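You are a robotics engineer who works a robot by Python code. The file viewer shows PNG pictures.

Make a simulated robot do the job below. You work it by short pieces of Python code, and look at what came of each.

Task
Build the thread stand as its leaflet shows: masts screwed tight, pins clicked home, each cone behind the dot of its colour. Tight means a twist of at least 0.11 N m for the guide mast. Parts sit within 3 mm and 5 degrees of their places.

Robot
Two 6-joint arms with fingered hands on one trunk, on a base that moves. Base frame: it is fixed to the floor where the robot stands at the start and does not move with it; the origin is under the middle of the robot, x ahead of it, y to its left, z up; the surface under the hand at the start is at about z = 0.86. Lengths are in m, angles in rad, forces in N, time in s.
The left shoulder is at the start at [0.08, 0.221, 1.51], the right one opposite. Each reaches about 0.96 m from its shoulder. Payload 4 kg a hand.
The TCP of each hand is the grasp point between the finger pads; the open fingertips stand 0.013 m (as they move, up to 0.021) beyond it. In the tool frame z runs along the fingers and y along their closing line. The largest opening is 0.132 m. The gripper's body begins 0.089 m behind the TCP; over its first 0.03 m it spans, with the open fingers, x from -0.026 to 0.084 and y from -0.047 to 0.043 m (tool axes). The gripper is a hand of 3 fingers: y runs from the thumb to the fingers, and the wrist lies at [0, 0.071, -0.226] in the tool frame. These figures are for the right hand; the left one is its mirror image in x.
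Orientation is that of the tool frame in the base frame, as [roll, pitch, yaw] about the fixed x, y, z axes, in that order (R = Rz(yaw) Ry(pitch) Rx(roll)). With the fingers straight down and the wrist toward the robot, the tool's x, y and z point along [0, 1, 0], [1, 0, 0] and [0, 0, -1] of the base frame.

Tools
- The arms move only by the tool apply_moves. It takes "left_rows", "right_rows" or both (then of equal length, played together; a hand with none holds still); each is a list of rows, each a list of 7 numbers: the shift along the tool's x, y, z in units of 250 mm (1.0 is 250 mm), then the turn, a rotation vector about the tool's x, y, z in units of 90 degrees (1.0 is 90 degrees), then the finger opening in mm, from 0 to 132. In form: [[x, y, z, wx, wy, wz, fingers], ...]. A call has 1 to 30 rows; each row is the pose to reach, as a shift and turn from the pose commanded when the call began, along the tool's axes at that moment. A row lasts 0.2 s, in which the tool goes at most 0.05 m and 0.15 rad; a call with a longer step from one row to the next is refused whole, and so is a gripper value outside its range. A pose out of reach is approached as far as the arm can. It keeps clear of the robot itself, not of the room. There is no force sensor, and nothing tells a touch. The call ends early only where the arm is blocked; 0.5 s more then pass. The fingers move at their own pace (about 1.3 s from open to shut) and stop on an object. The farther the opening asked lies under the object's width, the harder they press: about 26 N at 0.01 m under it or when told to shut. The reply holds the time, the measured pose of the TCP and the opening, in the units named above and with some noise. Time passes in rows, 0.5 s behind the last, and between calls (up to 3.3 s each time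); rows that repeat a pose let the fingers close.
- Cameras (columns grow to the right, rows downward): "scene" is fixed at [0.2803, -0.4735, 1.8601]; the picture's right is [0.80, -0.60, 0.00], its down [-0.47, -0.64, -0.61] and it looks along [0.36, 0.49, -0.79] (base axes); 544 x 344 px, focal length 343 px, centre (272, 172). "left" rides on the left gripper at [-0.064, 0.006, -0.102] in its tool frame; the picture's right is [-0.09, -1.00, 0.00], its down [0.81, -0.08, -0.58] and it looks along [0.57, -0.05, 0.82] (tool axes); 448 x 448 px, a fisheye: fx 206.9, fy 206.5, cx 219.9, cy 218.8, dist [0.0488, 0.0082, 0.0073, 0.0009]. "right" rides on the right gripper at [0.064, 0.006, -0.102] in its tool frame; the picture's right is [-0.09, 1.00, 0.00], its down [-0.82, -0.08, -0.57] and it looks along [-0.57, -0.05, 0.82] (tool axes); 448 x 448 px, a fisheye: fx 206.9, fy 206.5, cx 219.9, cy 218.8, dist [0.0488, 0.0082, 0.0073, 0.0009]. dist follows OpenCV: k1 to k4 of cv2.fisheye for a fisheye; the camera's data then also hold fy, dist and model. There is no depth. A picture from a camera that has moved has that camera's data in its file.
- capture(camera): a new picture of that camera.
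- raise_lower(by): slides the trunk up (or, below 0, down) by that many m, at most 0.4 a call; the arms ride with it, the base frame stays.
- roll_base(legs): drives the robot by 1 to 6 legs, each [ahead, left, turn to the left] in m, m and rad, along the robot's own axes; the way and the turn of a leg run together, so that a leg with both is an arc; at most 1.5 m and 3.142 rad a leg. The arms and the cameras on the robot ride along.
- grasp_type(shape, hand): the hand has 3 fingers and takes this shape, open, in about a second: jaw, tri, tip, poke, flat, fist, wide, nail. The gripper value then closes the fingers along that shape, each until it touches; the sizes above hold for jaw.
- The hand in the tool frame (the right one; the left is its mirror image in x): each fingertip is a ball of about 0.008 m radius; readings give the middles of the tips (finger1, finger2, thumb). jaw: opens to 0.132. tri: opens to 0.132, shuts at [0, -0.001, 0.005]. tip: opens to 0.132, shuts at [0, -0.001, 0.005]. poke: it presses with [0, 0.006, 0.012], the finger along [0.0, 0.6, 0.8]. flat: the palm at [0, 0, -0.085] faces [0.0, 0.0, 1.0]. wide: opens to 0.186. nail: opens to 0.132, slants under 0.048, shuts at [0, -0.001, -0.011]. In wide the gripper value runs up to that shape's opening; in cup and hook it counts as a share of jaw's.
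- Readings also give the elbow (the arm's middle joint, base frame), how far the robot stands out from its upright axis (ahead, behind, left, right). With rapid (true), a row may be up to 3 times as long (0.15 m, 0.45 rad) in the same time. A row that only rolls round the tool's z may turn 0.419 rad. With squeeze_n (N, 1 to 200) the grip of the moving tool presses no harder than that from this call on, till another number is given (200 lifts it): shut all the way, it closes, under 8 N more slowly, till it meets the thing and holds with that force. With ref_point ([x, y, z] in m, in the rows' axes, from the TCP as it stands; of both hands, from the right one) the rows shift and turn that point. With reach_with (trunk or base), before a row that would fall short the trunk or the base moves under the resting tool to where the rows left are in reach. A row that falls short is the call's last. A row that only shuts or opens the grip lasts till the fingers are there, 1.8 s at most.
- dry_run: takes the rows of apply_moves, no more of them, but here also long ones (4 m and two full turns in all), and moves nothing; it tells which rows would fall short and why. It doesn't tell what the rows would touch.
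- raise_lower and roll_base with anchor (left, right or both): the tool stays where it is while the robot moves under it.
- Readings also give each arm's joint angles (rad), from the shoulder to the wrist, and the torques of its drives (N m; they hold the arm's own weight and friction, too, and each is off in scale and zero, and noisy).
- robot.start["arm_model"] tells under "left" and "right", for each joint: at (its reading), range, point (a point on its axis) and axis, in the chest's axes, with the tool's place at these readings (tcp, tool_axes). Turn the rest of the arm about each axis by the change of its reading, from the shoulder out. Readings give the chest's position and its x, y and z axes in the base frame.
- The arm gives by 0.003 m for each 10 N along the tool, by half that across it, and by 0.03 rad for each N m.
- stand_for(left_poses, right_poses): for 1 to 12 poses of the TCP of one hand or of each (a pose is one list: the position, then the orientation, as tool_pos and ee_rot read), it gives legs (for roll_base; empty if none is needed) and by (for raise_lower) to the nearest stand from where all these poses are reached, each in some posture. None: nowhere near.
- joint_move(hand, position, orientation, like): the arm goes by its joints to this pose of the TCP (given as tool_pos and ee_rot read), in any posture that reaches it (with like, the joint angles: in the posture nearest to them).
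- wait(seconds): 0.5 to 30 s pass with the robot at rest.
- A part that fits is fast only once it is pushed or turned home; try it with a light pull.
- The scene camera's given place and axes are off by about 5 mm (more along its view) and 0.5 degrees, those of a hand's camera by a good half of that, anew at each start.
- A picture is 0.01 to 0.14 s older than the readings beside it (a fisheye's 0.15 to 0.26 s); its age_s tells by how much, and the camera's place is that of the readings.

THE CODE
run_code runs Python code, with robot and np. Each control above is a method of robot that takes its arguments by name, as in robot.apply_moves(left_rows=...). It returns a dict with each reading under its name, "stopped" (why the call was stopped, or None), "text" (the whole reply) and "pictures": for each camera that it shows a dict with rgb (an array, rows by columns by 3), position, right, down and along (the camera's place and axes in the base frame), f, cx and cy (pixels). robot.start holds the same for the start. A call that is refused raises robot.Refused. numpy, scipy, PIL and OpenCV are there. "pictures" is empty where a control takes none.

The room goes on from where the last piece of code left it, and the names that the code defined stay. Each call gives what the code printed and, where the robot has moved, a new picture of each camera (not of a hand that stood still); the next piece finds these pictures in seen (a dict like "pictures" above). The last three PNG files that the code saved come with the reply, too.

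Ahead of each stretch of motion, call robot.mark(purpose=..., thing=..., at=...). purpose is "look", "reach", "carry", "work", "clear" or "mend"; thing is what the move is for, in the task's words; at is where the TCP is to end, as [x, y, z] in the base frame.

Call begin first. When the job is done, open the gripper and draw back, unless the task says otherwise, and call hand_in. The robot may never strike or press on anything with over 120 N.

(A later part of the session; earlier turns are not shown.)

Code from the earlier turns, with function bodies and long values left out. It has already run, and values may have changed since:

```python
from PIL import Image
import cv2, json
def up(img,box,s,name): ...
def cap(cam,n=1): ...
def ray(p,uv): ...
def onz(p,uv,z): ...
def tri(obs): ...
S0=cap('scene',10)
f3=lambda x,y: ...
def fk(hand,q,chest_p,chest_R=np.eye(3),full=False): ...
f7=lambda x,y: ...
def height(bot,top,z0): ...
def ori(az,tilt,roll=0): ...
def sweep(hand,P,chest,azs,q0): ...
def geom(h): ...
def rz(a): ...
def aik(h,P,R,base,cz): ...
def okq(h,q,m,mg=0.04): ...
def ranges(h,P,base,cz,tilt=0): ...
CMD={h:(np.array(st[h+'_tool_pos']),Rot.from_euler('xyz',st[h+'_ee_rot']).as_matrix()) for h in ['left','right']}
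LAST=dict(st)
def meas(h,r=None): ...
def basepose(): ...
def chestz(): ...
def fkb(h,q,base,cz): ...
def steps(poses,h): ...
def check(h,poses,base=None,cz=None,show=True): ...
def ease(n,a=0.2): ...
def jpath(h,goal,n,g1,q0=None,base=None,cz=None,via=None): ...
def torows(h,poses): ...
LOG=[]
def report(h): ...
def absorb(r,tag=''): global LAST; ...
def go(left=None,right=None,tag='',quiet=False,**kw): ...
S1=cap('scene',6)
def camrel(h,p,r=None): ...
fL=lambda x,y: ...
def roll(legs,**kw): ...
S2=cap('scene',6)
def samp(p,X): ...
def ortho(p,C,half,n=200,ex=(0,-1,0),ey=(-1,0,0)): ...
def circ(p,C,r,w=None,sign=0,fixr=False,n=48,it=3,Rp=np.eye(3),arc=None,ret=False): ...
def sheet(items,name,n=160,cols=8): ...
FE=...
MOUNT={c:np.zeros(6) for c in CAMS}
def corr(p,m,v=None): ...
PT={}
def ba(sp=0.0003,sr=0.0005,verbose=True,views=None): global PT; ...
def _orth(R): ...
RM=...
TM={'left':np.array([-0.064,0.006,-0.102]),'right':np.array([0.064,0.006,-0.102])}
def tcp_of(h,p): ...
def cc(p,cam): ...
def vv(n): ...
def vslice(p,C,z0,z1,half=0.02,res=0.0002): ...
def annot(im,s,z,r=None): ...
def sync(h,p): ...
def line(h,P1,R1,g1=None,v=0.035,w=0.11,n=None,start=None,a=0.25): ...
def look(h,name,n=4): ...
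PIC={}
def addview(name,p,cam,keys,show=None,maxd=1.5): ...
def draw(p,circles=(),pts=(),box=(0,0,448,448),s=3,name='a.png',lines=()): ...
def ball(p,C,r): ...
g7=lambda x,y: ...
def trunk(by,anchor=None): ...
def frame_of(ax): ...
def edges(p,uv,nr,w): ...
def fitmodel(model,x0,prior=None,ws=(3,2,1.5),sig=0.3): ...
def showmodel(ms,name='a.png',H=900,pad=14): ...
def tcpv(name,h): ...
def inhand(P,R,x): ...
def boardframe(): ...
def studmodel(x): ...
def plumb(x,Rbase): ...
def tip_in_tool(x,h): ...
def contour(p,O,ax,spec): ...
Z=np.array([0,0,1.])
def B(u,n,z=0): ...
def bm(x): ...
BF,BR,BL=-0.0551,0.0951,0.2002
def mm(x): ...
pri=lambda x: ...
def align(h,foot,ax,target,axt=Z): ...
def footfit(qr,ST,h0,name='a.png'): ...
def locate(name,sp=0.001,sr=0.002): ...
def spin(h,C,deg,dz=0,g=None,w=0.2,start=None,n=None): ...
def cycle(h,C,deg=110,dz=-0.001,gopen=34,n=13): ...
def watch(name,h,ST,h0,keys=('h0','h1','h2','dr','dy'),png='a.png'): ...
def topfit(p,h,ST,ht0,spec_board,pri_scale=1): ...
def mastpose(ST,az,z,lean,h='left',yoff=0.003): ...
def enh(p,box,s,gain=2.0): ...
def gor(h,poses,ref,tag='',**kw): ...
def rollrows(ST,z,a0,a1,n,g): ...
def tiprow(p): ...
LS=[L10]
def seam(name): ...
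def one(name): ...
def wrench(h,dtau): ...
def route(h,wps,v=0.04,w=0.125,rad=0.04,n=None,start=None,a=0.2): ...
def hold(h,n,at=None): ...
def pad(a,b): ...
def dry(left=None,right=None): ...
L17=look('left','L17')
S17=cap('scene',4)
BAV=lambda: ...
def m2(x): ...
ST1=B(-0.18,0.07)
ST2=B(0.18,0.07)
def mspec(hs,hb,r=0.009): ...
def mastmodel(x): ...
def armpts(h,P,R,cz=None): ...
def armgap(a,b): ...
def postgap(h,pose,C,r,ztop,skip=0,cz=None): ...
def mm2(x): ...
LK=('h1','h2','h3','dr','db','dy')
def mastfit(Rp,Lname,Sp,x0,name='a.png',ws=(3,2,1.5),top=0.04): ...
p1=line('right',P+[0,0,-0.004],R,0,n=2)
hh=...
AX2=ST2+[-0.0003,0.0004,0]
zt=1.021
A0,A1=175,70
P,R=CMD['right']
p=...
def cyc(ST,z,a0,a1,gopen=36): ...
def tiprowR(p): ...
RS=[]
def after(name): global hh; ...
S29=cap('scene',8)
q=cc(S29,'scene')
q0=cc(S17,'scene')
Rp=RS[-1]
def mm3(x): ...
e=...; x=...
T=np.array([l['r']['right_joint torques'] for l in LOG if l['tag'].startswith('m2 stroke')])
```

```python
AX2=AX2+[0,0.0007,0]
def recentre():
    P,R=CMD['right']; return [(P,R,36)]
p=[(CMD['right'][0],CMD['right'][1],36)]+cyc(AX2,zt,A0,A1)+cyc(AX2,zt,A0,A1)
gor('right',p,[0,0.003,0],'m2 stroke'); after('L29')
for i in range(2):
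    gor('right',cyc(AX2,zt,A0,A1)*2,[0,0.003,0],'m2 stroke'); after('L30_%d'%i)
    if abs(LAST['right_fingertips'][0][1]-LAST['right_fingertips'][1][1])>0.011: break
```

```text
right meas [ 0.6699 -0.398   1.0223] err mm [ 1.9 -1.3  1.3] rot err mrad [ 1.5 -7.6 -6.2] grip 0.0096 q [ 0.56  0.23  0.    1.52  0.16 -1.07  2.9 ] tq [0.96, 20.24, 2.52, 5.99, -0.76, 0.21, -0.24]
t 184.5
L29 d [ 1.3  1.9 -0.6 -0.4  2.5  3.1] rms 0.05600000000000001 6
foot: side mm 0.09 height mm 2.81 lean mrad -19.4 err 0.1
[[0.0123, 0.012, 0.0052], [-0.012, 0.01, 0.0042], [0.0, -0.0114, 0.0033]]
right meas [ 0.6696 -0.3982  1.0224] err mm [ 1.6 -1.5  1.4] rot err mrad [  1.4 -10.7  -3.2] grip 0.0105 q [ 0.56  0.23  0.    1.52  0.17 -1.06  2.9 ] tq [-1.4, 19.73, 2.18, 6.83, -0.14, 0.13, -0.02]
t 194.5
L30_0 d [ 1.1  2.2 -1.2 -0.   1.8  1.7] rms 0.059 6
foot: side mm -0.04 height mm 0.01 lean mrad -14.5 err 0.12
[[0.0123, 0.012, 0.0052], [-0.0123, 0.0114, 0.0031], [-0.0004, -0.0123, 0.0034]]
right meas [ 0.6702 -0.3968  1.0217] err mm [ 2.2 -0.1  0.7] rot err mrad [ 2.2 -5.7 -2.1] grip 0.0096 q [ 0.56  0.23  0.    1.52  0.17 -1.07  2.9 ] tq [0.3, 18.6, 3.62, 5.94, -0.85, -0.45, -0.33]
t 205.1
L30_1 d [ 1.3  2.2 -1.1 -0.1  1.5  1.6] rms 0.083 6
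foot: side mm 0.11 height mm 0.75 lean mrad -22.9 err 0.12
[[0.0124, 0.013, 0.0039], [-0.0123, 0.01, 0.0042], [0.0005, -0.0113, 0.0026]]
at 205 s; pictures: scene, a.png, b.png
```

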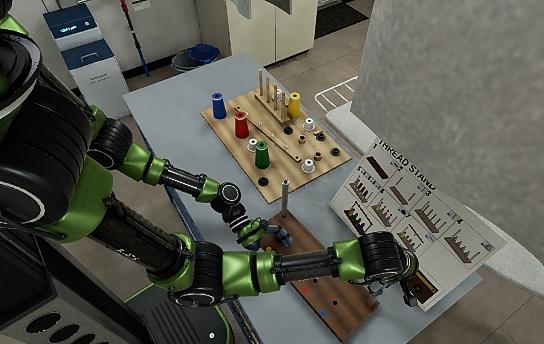

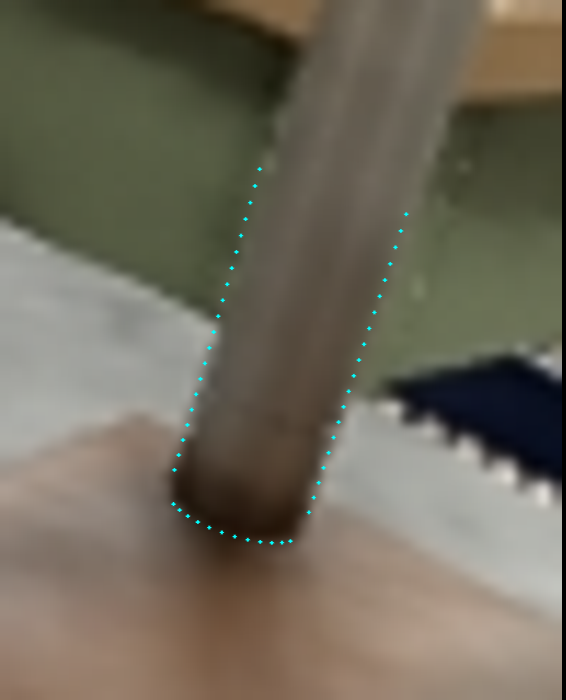

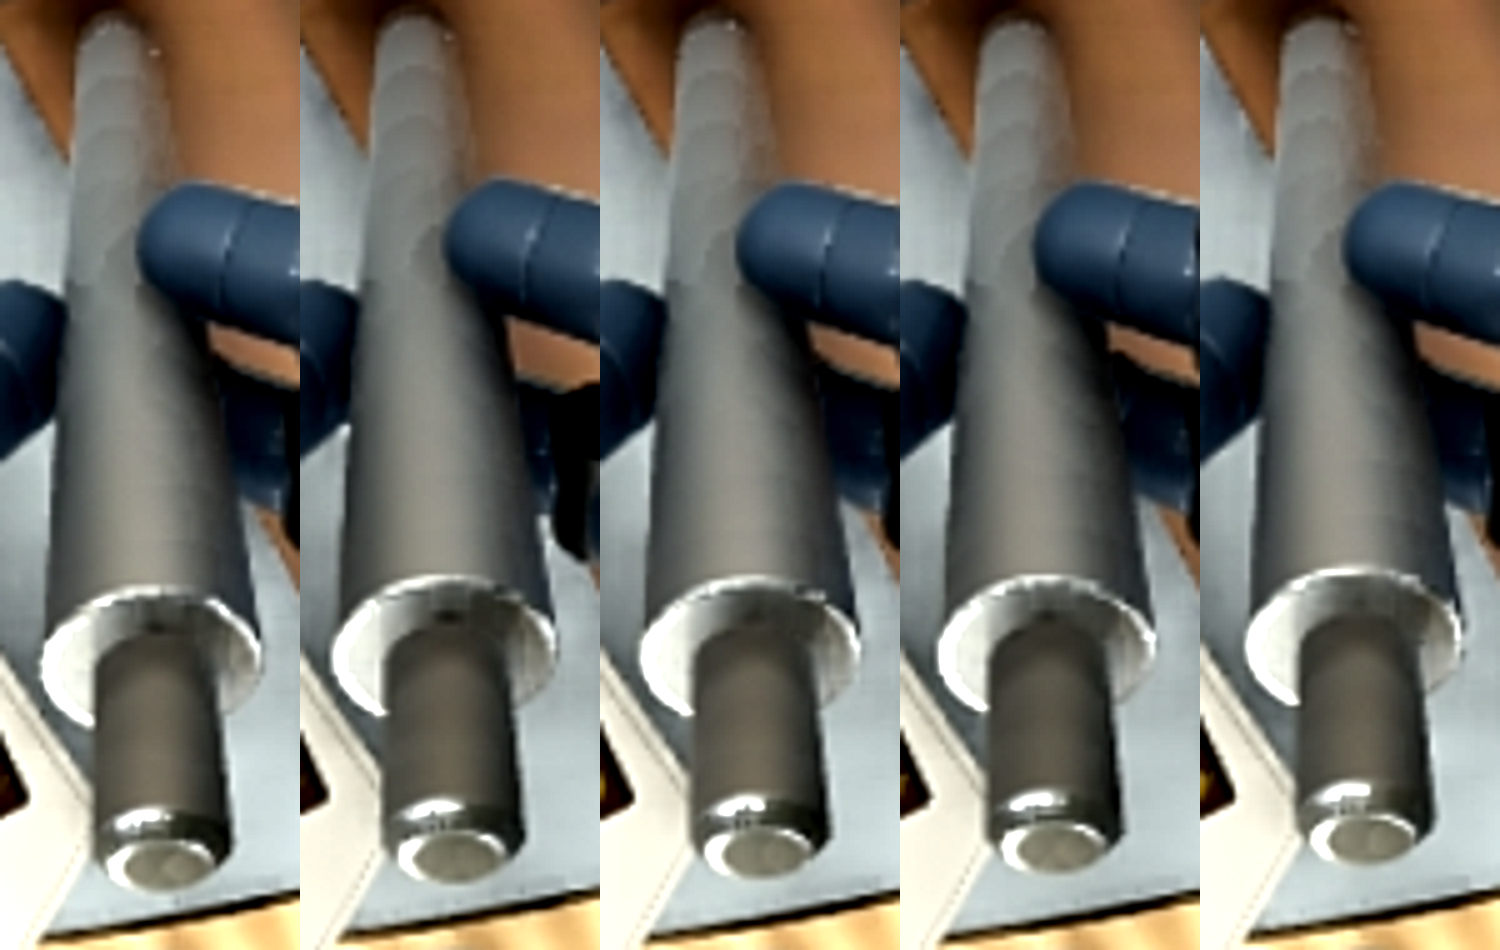

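```python
gor('right',cyc(AX2,zt,A0,A1)*2,[0,0.003,0],'m2 stroke',squeeze_n=200); after('L31')
dragged=lambda:abs(LAST['right_fingertips'][0][1]-LAST['right_fingertips'][1][1])>0.009
for i in range(2):
    if dragged(): break
    gor('right',cyc(AX2,zt,A0,A1),[0,0.003,0],'m2 stroke'); after('L32_%d'%i)
```

```text
right meas [ 0.67   -0.397   1.0222] err mm [ 2.  -0.3  1.2] rot err mrad [-4.1 -5.5  6.9] grip 0.0095 q [ 0.56  0.23  0.    1.52  0.16 -1.07  2.89] tq [-0.1, 19.83, 2.21, 5.64, -0.24, -0.28, 0.15]
t 215.9
L31 d [ 1.2  2.2 -1.  -0.2  1.7  1.6] rms 0.07800000000000001 6
foot: side mm 0.19 height mm 0.14 lean mrad -23.8 err 0.09
[[0.0116, 0.0119, 0.0041], [-0.012, 0.0108, 0.0039], [0.0005, -0.0113, 0.0026]]
right meas [ 0.6706 -0.3999  1.0219] err mm [ 2.6 -3.2  0.9] rot err mrad [ 6.6 -5.2  2.9] grip 0.0086 q [ 0.57  0.24  0.    1.52  0.17 -1.07  2.89] tq [-5.25, 18.74, 2.26, 6.59, 1.02, -0.52, 0.56]
t 221.8
L32_0 d [ 0.2  2.  -1.   0.4  1.7  0.5] rms 0.057999999999999996 6
foot: side mm 0.15 height mm 0.31 lean mrad -22.5 err 0.09
[[0.0125, 0.0, 0.0002], [-0.0128, 0.0143, 0.0059], [0.0005, -0.0101, 0.0019]]
at 222 s; pictures: scene, right, a.png, b.png
```

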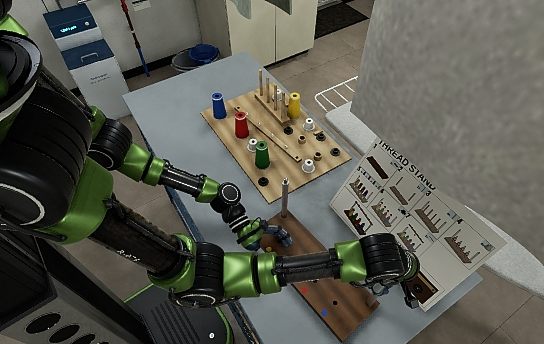

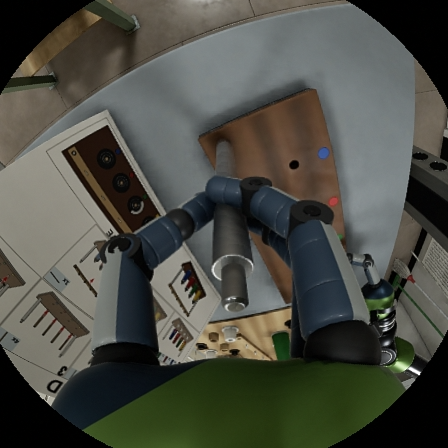

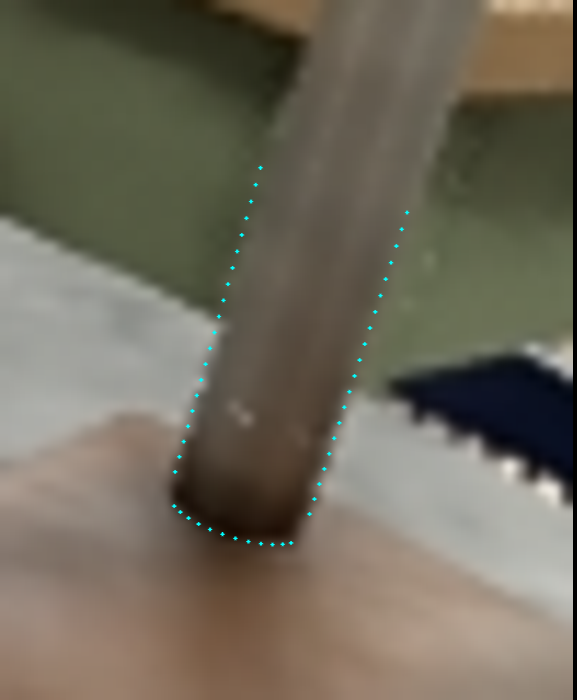

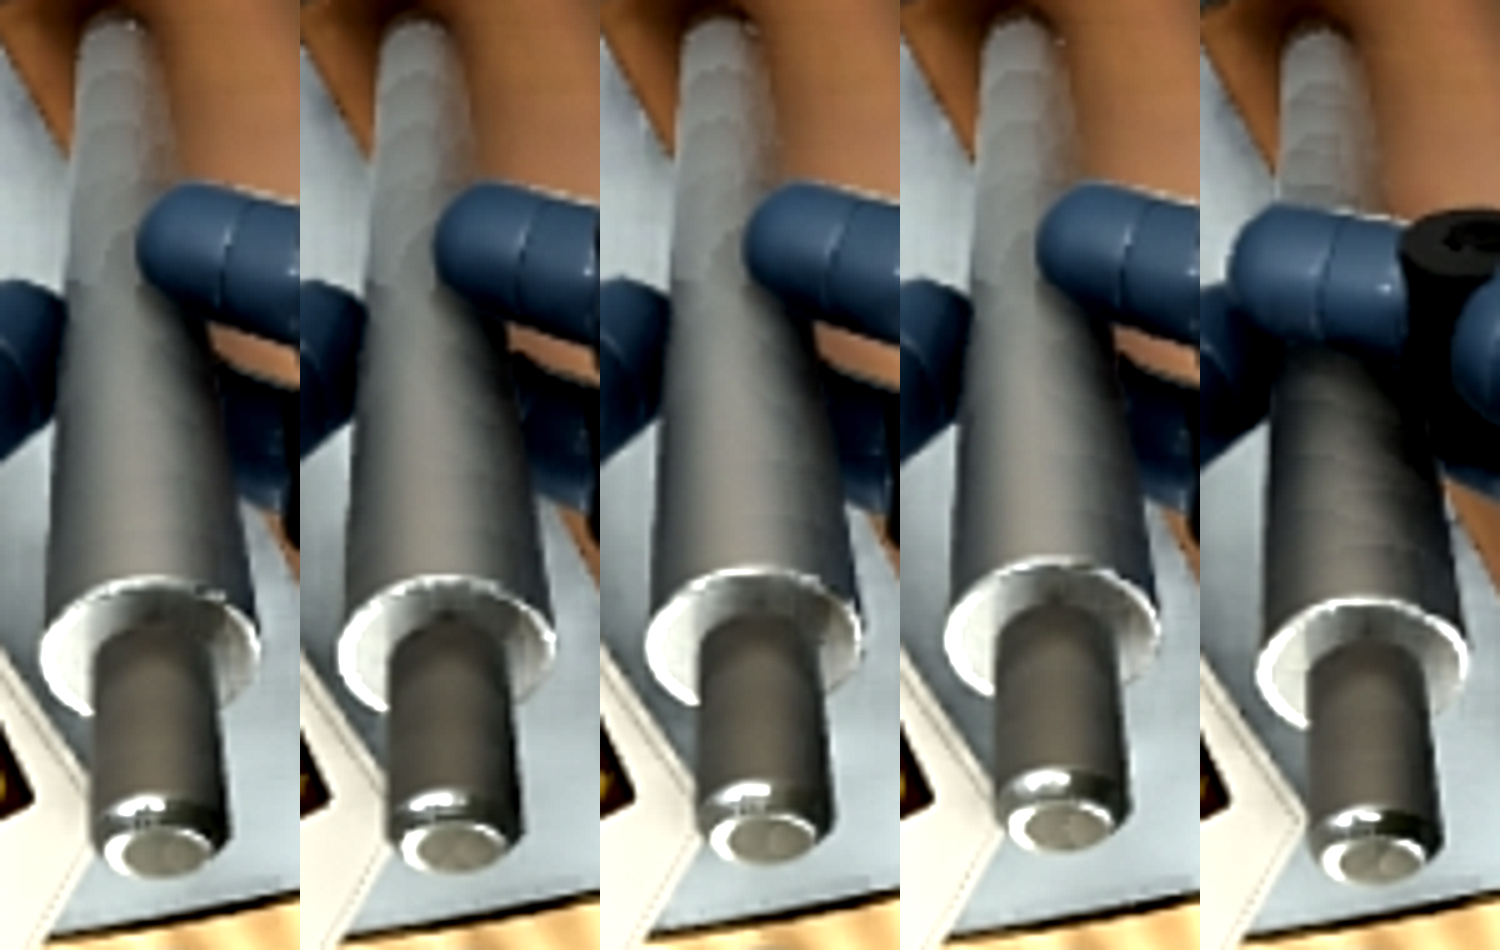

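```python
p=[(*mastpose(AX2,A1,zt,0),36)]+rollrows(AX2,zt,A1,A1+60,3,36)+[(*mastpose(AX2,A1+60,zt,0),0)]+rollrows(AX2,zt,A1+60,A1,7,0)
gor('right',p,[0,0.003,0],'m2 tight'); after('L33')
Image.fromarray(np.hstack([enh(p,(205,235,260,320),9,1.5) for p in RS[-3:]])).save('c.png')
T=np.array([l['r']['right_joint torques'] for l in LOG if l['tag'].startswith('m2 stroke')]); print(T)
print(wrench('right',np.array(LAST['right_joint torques'])-T[4:-1].mean(0)))
```

```text
right meas [ 0.6695 -0.3998  1.0222] err mm [ 1.5 -3.1  1.2] rot err mrad [-1.2 -3.4  7.9] grip 0.0086 q [ 0.57  0.24  0.    1.52  0.17 -1.07  2.88] tq [-3.48, 19.72, 1.12, 6.76, 0.59, 0.08, 0.32]
t 226.8
L33 d [ 0.4  2.  -1.2  0.1  1.6  0.6] rms 0.063 6
foot: side mm 0.11 height mm -0.03 lean mrad -21.8 err 0.1
[[0.0117, 0.0053, 0.0023], [-0.0117, 0.013, 0.0059], [0.0004, -0.0107, 0.0021]]
[[-1.49 18.91  2.84  4.86 -0.22  0.67 -0.23]
 [ 3.76 23.06  2.43  7.8  -1.84  0.6  -0.56]
 [ 1.17 18.72  2.82  6.32 -1.11  0.07 -0.39]
 [ 2.65 22.18  2.06  7.15 -1.74  0.63 -0.74]
 [ 0.96 20.24  2.52  5.99 -0.76  0.21 -0.24]
 [-1.4  19.73  2.18  6.83 -0.14  0.13 -0.02]
 [ 0.3  18.6   3.62  5.94 -0.85 -0.45 -0.33]
 [-0.1  19.83  2.21  5.64 -0.24 -0.28  0.15]
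 [-5.25 18.74  2.26  6.59  1.02 -0.52  0.56]]
(array([ 3.1058,  5.4232,  1.1817, -0.3077,  0.0657, -0.0884]), array([1.918 , 1.3029, 1.6512, 0.2832, 0.3282, 0.1924]))
at 227 s; pictures: scene, a.png, b.png, c.png
```

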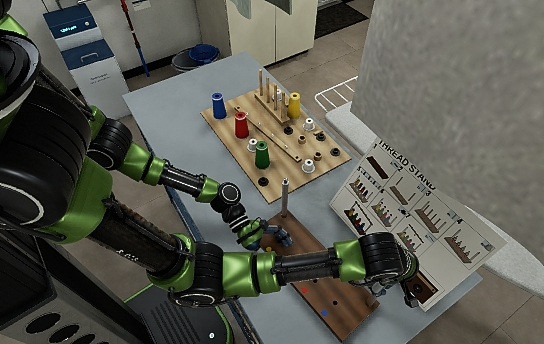

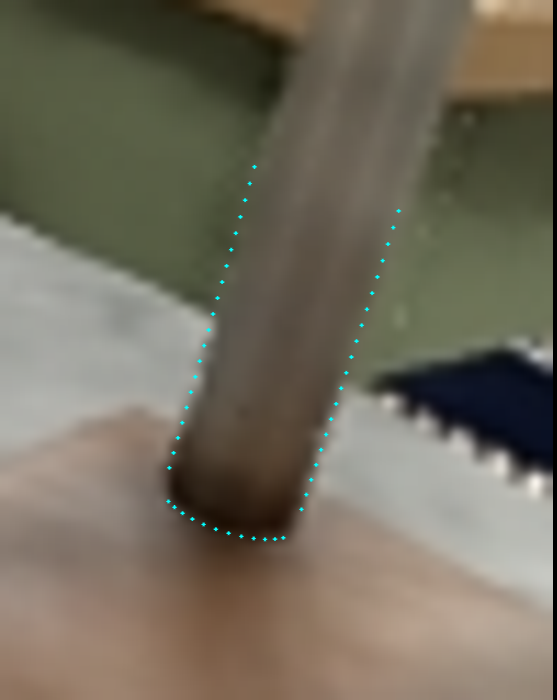

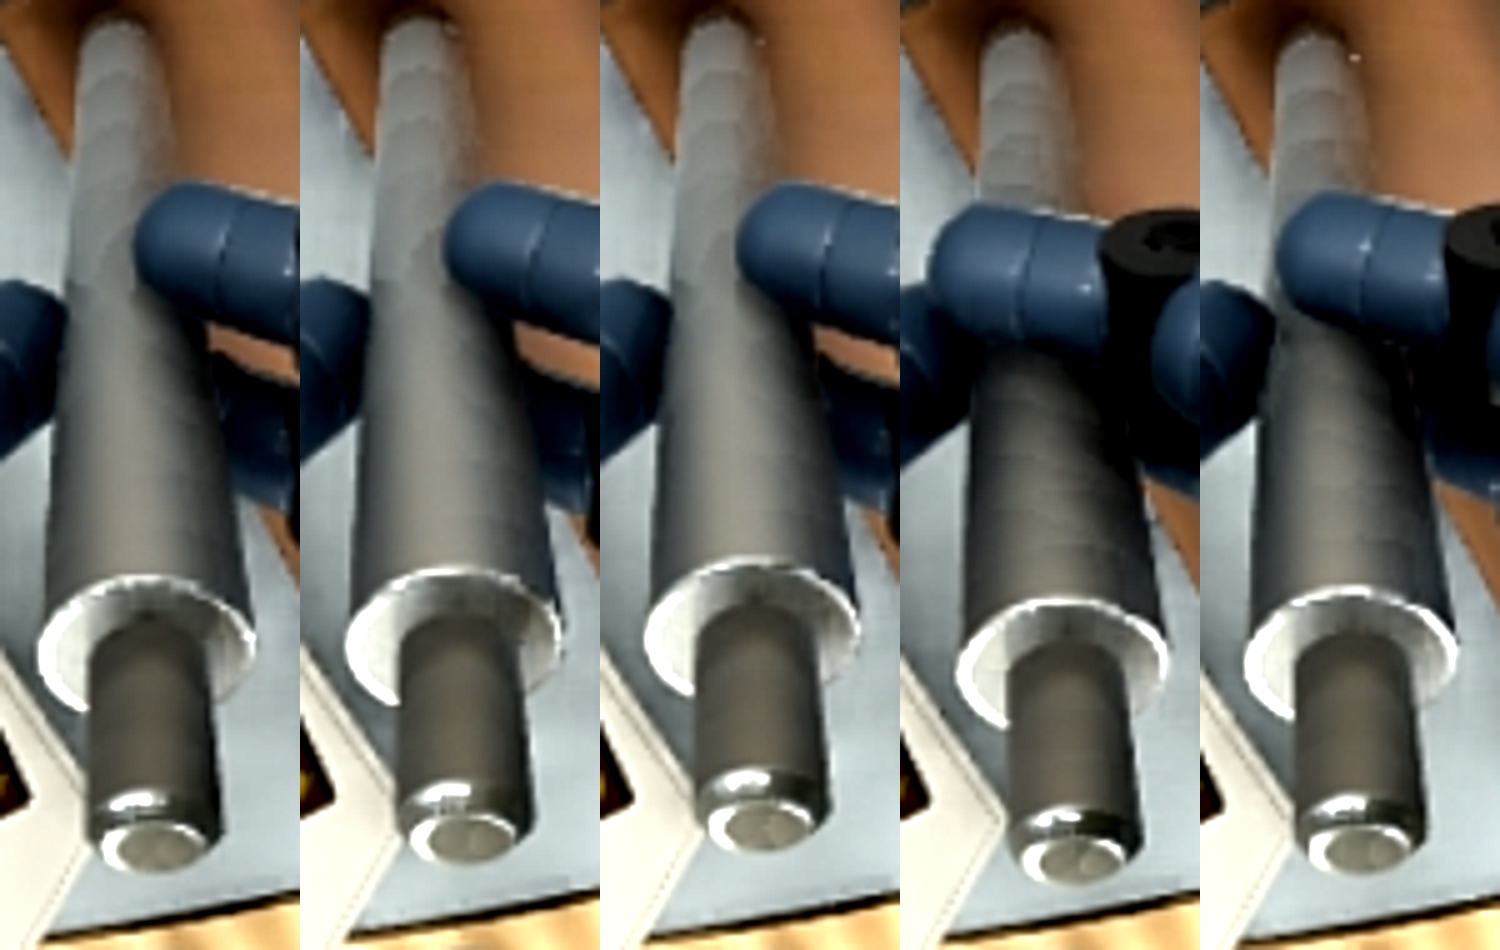

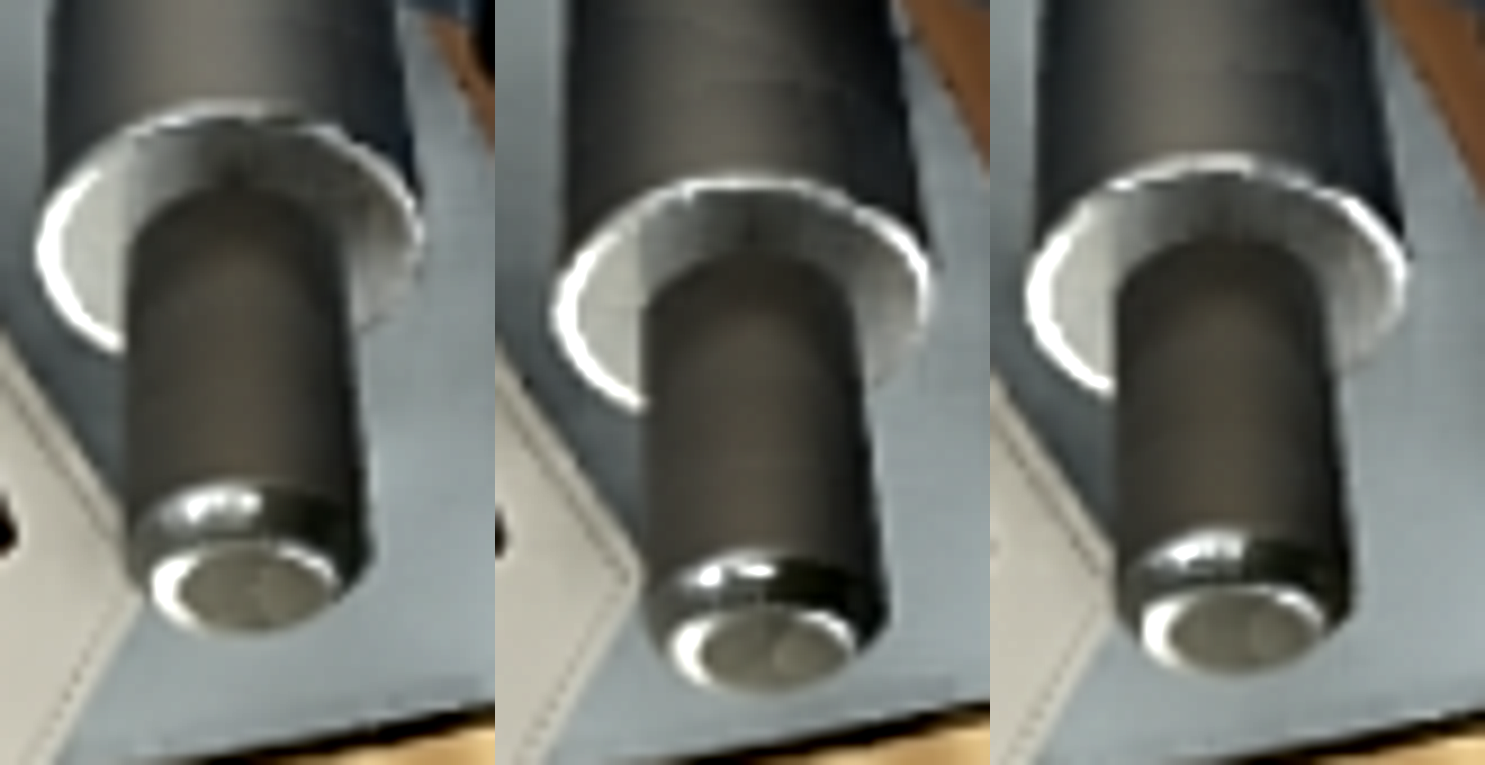

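```python
P,R=CMD['right']; T1=np.array(LAST['right_joint torques']); z1=meas('right')[0][2]
robot.mark(purpose='work',thing='second mast, press along it to gauge the grip that tightened it',at=(P+[0,0,-0.008]).tolist())
go(None,line('right',P+[0,0,-0.008],R,0,n=3),tag='m2 press'); Rx=look('right','R34',12); print(LAST['right_fingertips'])
print(wrench('right',np.array(LAST['right_joint torques'])-T1))
Image.fromarray(np.hstack([enh(p,(200,135,260,325),5,1.8) for p in (RS[-1],Rx)])).save('c.png')
def tr(p):
    col=p['rgb'].astype(float).mean(2)[245:262,229:234].mean(1); j=col.argmax(); w=np.clip(col[j-1:j+2]-col.mean(),0,None); return 245+(w*np.arange(j-1,j+2)).sum()/w.sum()
print(tr(RS[-1]),tr(Rx))
```

```text
right meas [ 0.671  -0.3998  1.0217] err mm [ 3.  -3.1  8.7] rot err mrad [-5.7 -7.1  4.9] grip 0.0093 q [ 0.56  0.24  0.    1.51  0.16 -1.06  2.88] tq [-4.14, 12.07, 2.48, 3.14, 1.18, -0.16, 0.38]
t 227.8 chest [0.1277, 0.0997, 1.5802]
R34 tcp [ 0.6682 -0.3991  1.023 ] off cmd mm [ 0.2 -2.4 10. ] mrad [-6.6 -7.2  3.5] | reading-cam [ 2.8 -0.7 -1.3]
[[0.0117, 0.0053, 0.0023], [-0.0117, 0.0137, 0.0063], [0.0004, -0.0107, 0.0021]]
(array([ -0.4464,   1.5365, -10.3306,   0.0359,  -0.5768,   0.2606]), array([1.9314, 1.3094, 1.6579, 0.283 , 0.3284, 0.1949]))
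252.55277903983037 253.62492830513335
at 228 s; pictures: scene, c.png
```

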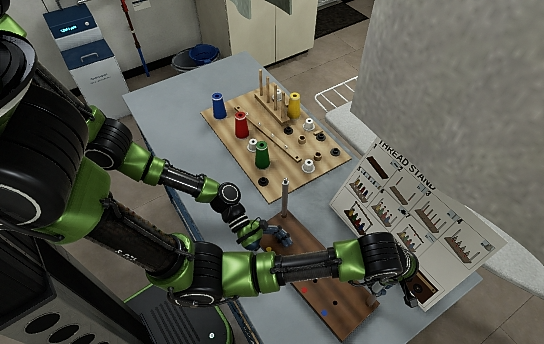

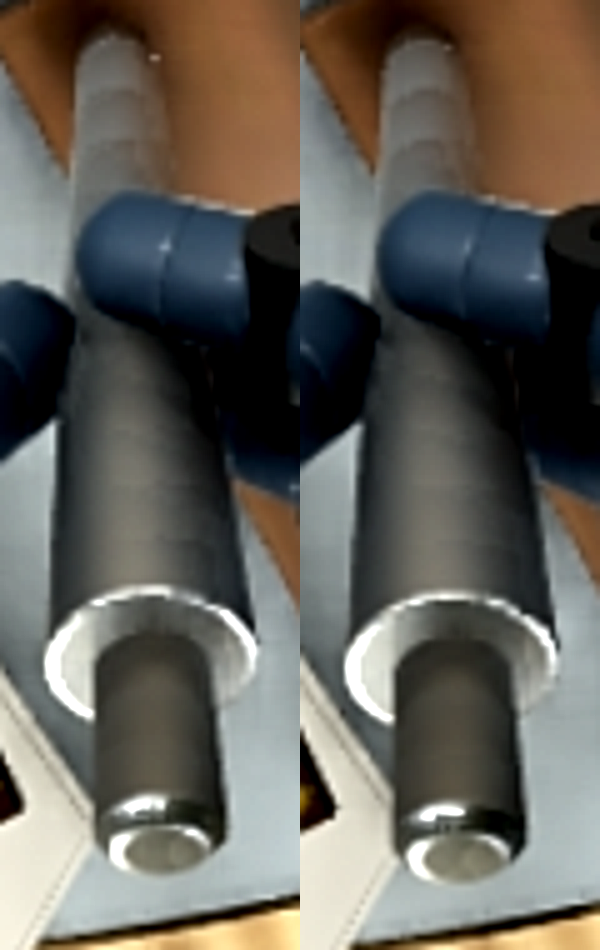

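```python
P,R=CMD['right']
robot.mark(purpose='work',thing='screw the second mast tight',at=mastpose(AX2,A1,zt,0)[0].tolist())
p=[(*mastpose(AX2,A1,zt,0),0)]+cyc(AX2,zt,A0,A1)[:7]+rollrows(AX2,zt,A0,A1,9,0)
gor('right',p,[0,0.003,0],'m2 tight'); RS.append(cap('right',24)); print(LAST['right_fingertips'])
def unwrap(p,ST,h,ht=0.184):
    def m(x):
        q=corr(p,MOUNT[h],x); return [(q,ST,Z,[('c',ht,0.009,-110,110,22),('s',ht-0.003,0.009,ht-0.024,0.009,1,10),('s',ht-0.003,0.009,ht-0.024,0.009,-1,10),('s',ht+0.006,0.005,ht+0.014,0.005,1,8),('s',ht+0.006,0.005,ht+0.014,0.005,-1,8),('c',ht+0.0185,0.005,130,230,8)])]
    x,sd,e=fitmodel(m,np.zeros(6),prior=lambda x:np.r_[x[:3]/0.002,x[3:]/0.003],ws=(5,3,2,1.5)); q=m(x)[0][0]
    v=q['position']-ST; a0=np.radians(round(np.degrees(np.arctan2(v[1],v[0]))/10)*10); a=a0+np.radians(np.linspace(-65,65,260)); z=np.linspace(ht-0.002,ht-0.032,420)
    X=np.stack([ST[0]+0.009*np.cos(a)[None]+0*z[:,None],ST[1]+0.009*np.sin(a)[None]+0*z[:,None],ST[2]+z[:,None]+0*a[None]],-1)
    I=np.log(samp(q,X).mean(2)+5); I=cv2.GaussianBlur(I,(0,0),4)-cv2.GaussianBlur(I,(0,0),sigmaX=4,sigmaY=25); return I[25:-25]
Us=[unwrap(p,ST2,'right') for p in RS[-5:]]
Image.fromarray(np.clip(np.hstack([np.pad(u,((0,0),(0,8))) for u in Us])*2500+128,0,255).astype(np.uint8)).save('a.png'); print(np.corrcoef([u[:,30:-30].ravel() for u in Us]).round(2))
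Us=[unwrap(p,ST1,'left') for p in LS[-5:]]
Image.fromarray(np.clip(np.hstack([np.pad(u,((0,0),(0,8))) for u in Us])*2500+128,0,255).astype(np.uint8)).save('b.png'); print(np.corrcoef([u[:,30:-30].ravel() for u in Us]).round(2))
```

```text
right meas [ 0.6711 -0.4006  1.0224] err mm [ 3.1 -3.9  1.4] rot err mrad [-1.  -5.6  5.9] grip 0.0063 q [ 0.57  0.24  0.    1.52  0.17 -1.07  2.88] tq [-3.55, 17.68, 1.22, 7.27, 0.82, -0.68, 0.35]
t 233.8
[[0.0122, -0.0002, 0.0018], [-0.0119, 0.0141, 0.0064], [-0.0001, -0.0096, 0.0031]]
[[ 1.   -0.32 -0.24  0.04 -0.06]
 [-0.32  1.    0.19  0.26  0.16]
 [-0.24  0.19  1.   -0.09 -0.21]
 [ 0.04  0.26 -0.09  1.    0.14]
 [-0.06  0.16 -0.21  0.14  1.  ]]
[[1.   0.82 0.54 0.59 0.59]
 [0.82 1.   0.61 0.61 0.59]
 [0.54 0.61 1.   0.41 0.48]
 [0.59 0.61 0.41 1.   0.86]
 [0.59 0.59 0.48 0.86 1.  ]]
at 234 s; pictures: scene, right, a.png, b.png
```

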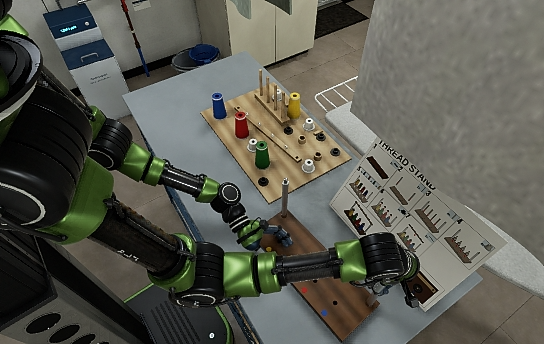

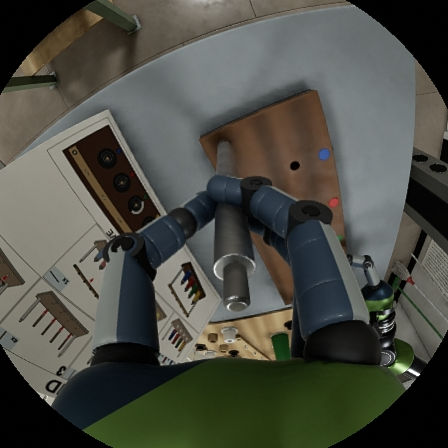

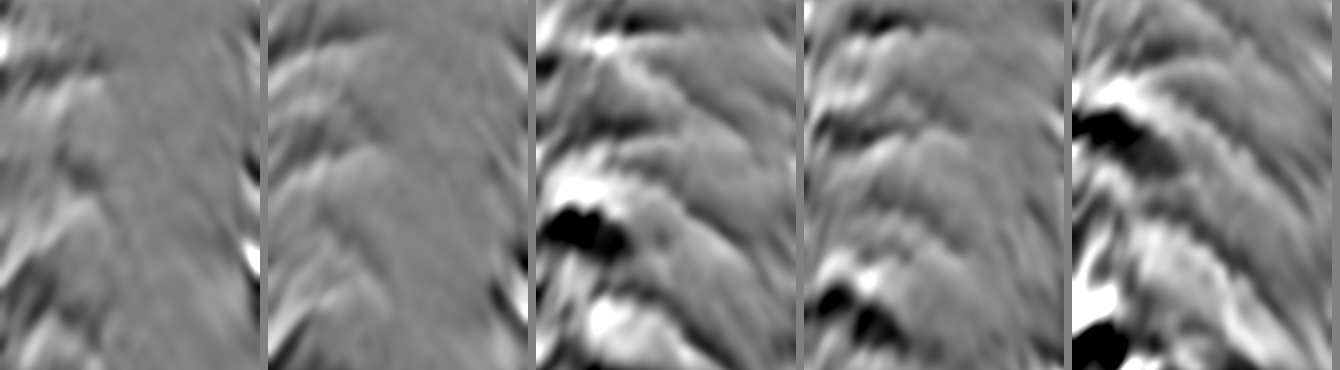

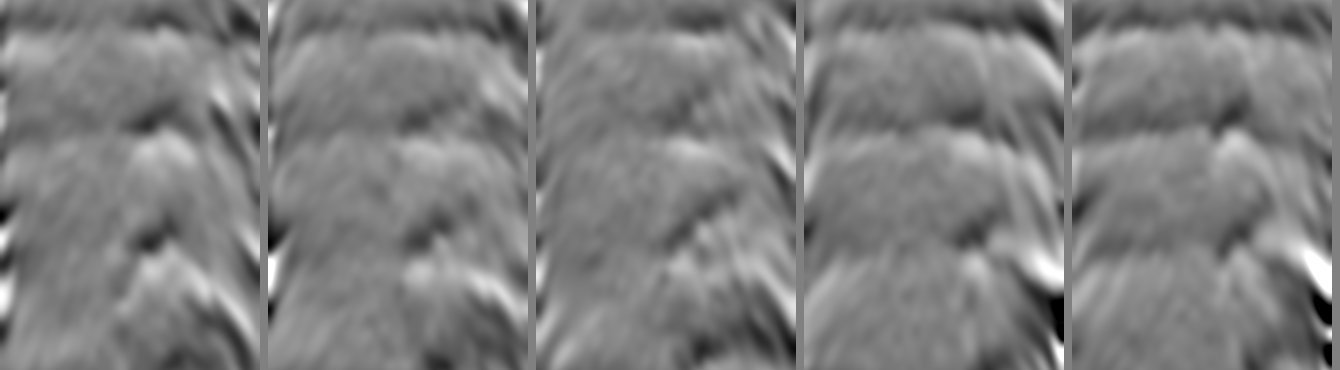

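```python
tops2=[f3(301,193),f3(386,238),f3(479,290),f3(583,352)]; topsS=[f7(493,104),f7(543,155),f7(598,210),f7(655,268)]
PIN=[]
for a,b in zip(tops2,topsS):
    X,e=tri([(vv('L2'),a),(vv('S0'),b)]); print(X,e); PIN.append(X)
def pm(i):
    def m(x):
        O=np.array(x[:3]); ax=np.array([x[3],x[4],1.]); r=x[5]; sp=lambda a,b,n=12:[('s',a,r,b,r,1,n),('s',a,r,b,r,-1,n)]
        o=[(vv('S0'),O,ax,sp(-0.11,-0.006)),(vv('L2'),O,ax,sp(-0.11,-0.006)+[('c',-0.0005,r-0.0005,90,270,10)]),(vv('L17'),O,ax,sp(-0.11,-0.006 if i>0 else -0.03)+([('c',-0.0005,r-0.0005,100,260,8)] if i>0 else [])),(vv('L1'),O,ax,sp(-0.11,-0.06 if i<2 else -0.006))]
        return o
    return m
ms=[]
for i in range(4):
    x,sd,e=fitmodel(pm(i),[*PIN[i],0,0,0.005],prior=lambda x:[(x[2]-1.018)/0.005,x[3]/0.03,x[4]/0.03],ws=(2.5,1.5,1.2)); print(i,(x*1000).round(1),(sd*1000).round(1),round(e,2)); PIN[i]=x; ms.append(pm(i)(x))
showmodel([m for k in (0,3) for m in ms[k]],'a.png',H=330,pad=8); showmodel([m for k in (1,2) for m in ms[k]],'b.png',H=330,pad=8)
up(L17['rgb'],(0,10,200,150),7,'c.png')
```

```text
[0.9449 0.4846 1.0192] [array([-0.42,  0.  ]), array([0.12, 0.09])]
[0.9404 0.4307 1.0182] [array([-0.52,  0.08]), array([0.17, 0.08])]
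[0.937  0.3772 1.0155] [array([ 0.1 , -0.03]), array([-0.04, -0.01])]
[0.933  0.3215 1.0135] [array([-0.02,  0.01]), array([0.01, 0.  ])]
0 [ 945.7  487.  1017.     3.7    6.3    5.9] [0.2 0.5 0.7 3.8 7.7 0.1] 0.1
1 [ 940.5  430.9 1018.4   -7.5  -13.3    5.8] [0.2 0.3 0.3 3.3 4.8 0.1] 0.15
2 [ 936.9  376.9 1018.1    3.1    1.6    5.9] [0.2 0.2 0.3 3.3 3.8 0.1] 0.1
3 [ 933.1  322.1 1011.    12.    -2.8    6. ] [0.2 0.2 0.3 4.2 3.6 0.1] 0.11
at 234 s; pictures: c.png
```

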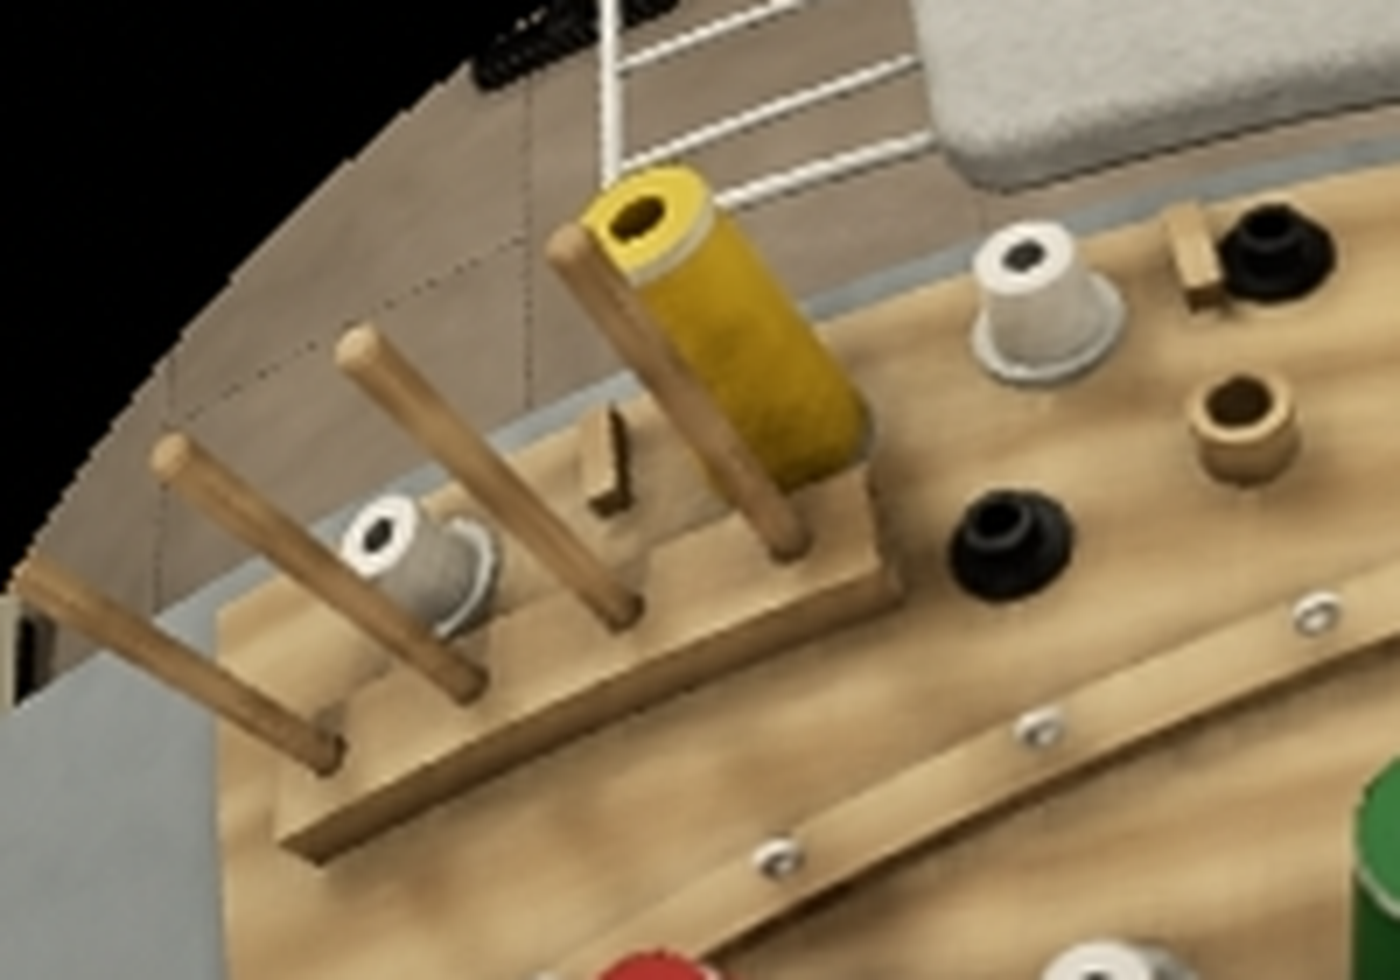

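```python
def toolpt(h,uv,x):
    p=dict(PIC['L21'] if h=='left' else PIC['R21']); p['position']=TM[h].copy(); p['right'],p['down'],p['along']=RM[h].T; q=corr(p,MOUNT[h])
    d=ray(q,uv)[0]; return (q['position']+d*(x-q['position'][0])/d[0])*1000
for nm,pts in {'132':[(f3(265,555),-0.0215),(f3(205,672),-0.023),(f3(305,545),-0.012),(f3(1010,680),0),(f3(1065,785),-0.011),(f3(1000,650),0),(f3(300,1060),-0.012),(f3(975,1090),0)],
               '57':[(f3(352,550),-0.0215),(f3(230,663),-0.023),(f3(463,548),-0.012),(f3(912,690),0),(f3(1065,785),-0.011),(f3(850,632),0)],
               '30':[(f3(435,547),-0.0215),(f3(290,653),-0.023),(f3(548,553),-0.012),(f3(846,683),0),(f3(1015,762),-0.011),(f3(780,627),0)],
               '10':[(f3(502,549),-0.0215),(f3(350,648),-0.023),(f3(615,558),-0.012),(f3(790,678),0),(f3(970,752),-0.011),(f3(730,620),0)]}.items():
    print(nm,[toolpt('left',u,x)[1:].round(0).tolist() for u,x in pts])
b=basepose()
for cz in [1.34,1.38]:
  for nm,P,R in [('p0',(0.9407,0.486,0.995),ori(-5,68)),('p3',(0.929,0.322,0.995),ori(-5,68)),('p0up',(0.9407,0.486,1.04),ori(-5,68)),('h0pin',(0.5815,-0.099,0.995),ori(-5,68)),('h0pin up',(0.5815,-0.099,1.04),ori(-5,68)),('h3pin',(0.5895,-0.339,0.995),ori(-5,68)),
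    ('seatD',(1.0065,0.45,0.892),ori(10,50)),('seatC',(0.9947,0.2315,0.892),ori(10,50)),('seatA',(0.7533,0.276,0.892),ori(0,50)),('capD',(0.98,0.07,0.88),ori(5,40)),('h3seat',(0.5935,-0.339,0.905),ori(0,50)),('h0cone up',(0.5855,-0.099,1.10),ori(0,50)),('green',(0.733,0.19,0.94),ori(0,50))]:
    q,m,e=aik('left',np.array(P),R,b,cz); print(cz,nm,q.round(2),round(m,3),e.round(2),okq('left',q,m))
  for P,R in [((0.47,-0.50,0.95),ori(62,25)),((0.47,-0.50,0.95),ori(70,25)),((0.47,-0.50,0.95),ori(75,20))]:
    print('R',aik('right',np.array(P),R,b,cz))
```

```text
132 [[67.0, -20.0], [57.0, -52.0], [74.0, 3.0], [-72.0, -9.0], [-57.0, -50.0], [-75.0, 3.0], [31.0, -88.0], [-34.0, -86.0]]
57 [[52.0, -17.0], [54.0, -50.0], [40.0, 5.0], [-47.0, -15.0], [-57.0, -50.0], [-39.0, 4.0]]
30 [[39.0, -14.0], [47.0, -47.0], [23.0, 5.0], [-34.0, -14.0], [-50.0, -45.0], [-24.0, 4.0]]
10 [[28.0, -14.0], [40.0, -45.0], [10.0, 5.0], [-23.0, -13.0], [-43.0, -43.0], [-14.0, 5.0]]
1.34 p0 [ 0.45  0.6   0.    1.17  1.22 -1.34  0.53] 0.08 [0.43 0.43 1.05] True
1.34 p3 [ 0.17  0.42  0.    1.46  1.08 -1.14  0.76] 0.136 [0.39 0.35 1.01] True
1.34 p0up [ 0.45  0.62  0.    1.26  1.19 -1.38  0.65] 0.097 [0.43 0.43 1.06] True
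1.34 h0pin [-1.1   0.03  0.    1.99 -0.38 -0.79  2.18] 0.265 [0.23 0.28 0.97] True
1.34 h0pin up [-1.1   0.08  0.    2.07 -0.34 -0.91  2.12] 0.29 [0.24 0.26 0.97] True
1.34 h3pin [-1.27  0.65  0.    1.08 -0.78 -0.63  2.64] 0.067 [0.29 0.08 1.06] True
1.34 seatD [ 0.27  0.82  0.    0.64  1.01 -0.96  0.74] 0.017 [0.5  0.4  1.11] True
1.34 seatC [-0.08  0.67  0.    0.92  0.75 -0.76  1.17] 0.045 [0.47 0.3  1.07] True
1.34 seatA [ 0.07 -0.01  0.    1.9   0.81 -1.2   1.15] 0.242 [0.24 0.33 0.96] True
1.34 capD [-0.3   0.89  0.    0.56  0.68 -0.7   1.34] 0.011 [0.51 0.23 1.13] True
1.34 h3seat [-1.22  0.76  0.    0.79 -0.62 -0.62  2.79] 0.03 [0.31 0.05 1.1 ] True
1.34 h0cone up [-1.04  0.35  0.    2.12 -0.19 -1.43  2.2 ] 0.304 [0.29 0.18 1.  ] True
1.34 green [-0.17 -0.01  0.    2.05  0.61 -1.17  1.43] 0.284 [0.24 0.32 0.96] True
R (array([ 1.2237,  0.3197,  0.    ,  1.8412,  0.7514, -1.7445,  2.8619]), np.float64(0.22599171915856892), array([ 0.2598, -0.2636,  0.9959]))
R (array([ 1.2178,  0.3585,  0.    ,  1.7822,  0.8051, -1.8086,  2.7661]), np.float64(0.21076985679678628), array([ 0.2652, -0.2757,  1.0021]))
R (array([ 1.1896,  0.3564,  0.    ,  1.81  ,  0.7704, -1.8345,  2.6772]), np.float64(0.2179042246780415), array([ 0.2693, -0.2733,  1.0018]))
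1.38 p0 [ 0.45  0.59  0.    1.06  1.25 -1.3   0.42] 0.063 [0.43 0.43 1.09] True
1.38 p3 [ 0.17  0.4   0.    1.37  1.12 -1.09  0.65] 0.117 [0.39 0.35 1.05] True
1.38 p0up [ 0.45  0.6   0.    1.18  1.22 -1.35  0.55] 0.083 [0.43 0.43 1.09] True
1.38 h0pin [-1.1  -0.    0.    1.9  -0.43 -0.68  2.25] 0.241 [0.23 0.29 1.  ] True
1.38 h0pin up [-1.1   0.03  0.    2.   -0.38 -0.8   2.18] 0.268 [0.23 0.28 1.01] True
1.38 h3pin [-1.27  0.65  0.    0.96 -0.91 -0.55  2.8 ] 0.05 [0.29 0.08 1.1 ] True
1.38 seatD [ 0.27  0.97  0.    0.21  1.21 -0.83  0.43] -0.002 [0.53 0.41 1.2 ] False
1.38 seatC [-0.08  0.7   0.    0.75  0.87 -0.66  1.01] 0.026 [0.48 0.3  1.12] True
1.38 seatA [ 0.07 -0.02  0.    1.8   0.85 -1.12  1.06] 0.216 [0.24 0.33 1.  ] True
1.38 capD [-0.3   1.    0.    0.21  0.92 -0.53  1.05] -0.006 [0.53 0.22 1.21] False
1.38 h3seat [-1.22  0.81  0.    0.58 -0.78 -0.5   2.99] 0.012 [0.31 0.04 1.15] False
1.38 h0cone up [-1.04  0.27  0.    2.09 -0.19 -1.32  2.22] 0.294 [0.28 0.2  1.03] True
1.38 green [-0.17 -0.04  0.    1.97  0.65 -1.07  1.36] 0.259 [0.23 0.32 1.  ] True
R (array([ 1.2237,  0.2758,  0.    ,  1.7779,  0.7415, -1.6657,  2.7885]), np.float64(0.2096831020190406), array([ 0.2547, -0.2492,  1.0295]))
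R (array([ 1.2178,  0.3165,  0.    ,  1.7188,  0.7897, -1.735 ,  2.6891]), np.float64(0.19493286148434097), array([ 0.2603, -0.2622,  1.0354]))
R (array([ 1.1896,  0.3119,  0.    ,  1.7491,  0.7536, -1.7582,  2.6026]), np.float64(0.2024311566796707), array([ 0.2637, -0.2592,  1.0347]))
at 234 s; pictures: none, as the robot has not moved
```

```python
Image.fromarray(np.vstack([np.array(Image.fromarray(p['rgb']).crop((190,0,330,60)).resize((980,420),Image.LANCZOS)) for p in (S0,S1,S2)])).save('a.png')
for z in [1.7,1.6,1.5,1.4,1.3,1.2]: print(z,onz(vv('S'),[(249,18),(291,14)],z).round(2).tolist())
```

```text
1.7 [[0.44, -0.23, 1.7], [0.47, -0.25, 1.7]]
1.6 [[0.54, -0.07, 1.6], [0.6, -0.1, 1.6]]
1.5 [[0.64, 0.08, 1.5], [0.72, 0.05, 1.5]]
1.4 [[0.75, 0.24, 1.4], [0.84, 0.19, 1.4]]
1.3 [[0.85, 0.4, 1.3], [0.97, 0.34, 1.3]]
1.2 [[0.95, 0.55, 1.2], [1.09, 0.48, 1.2]]
at 234 s; pictures: a.png
```

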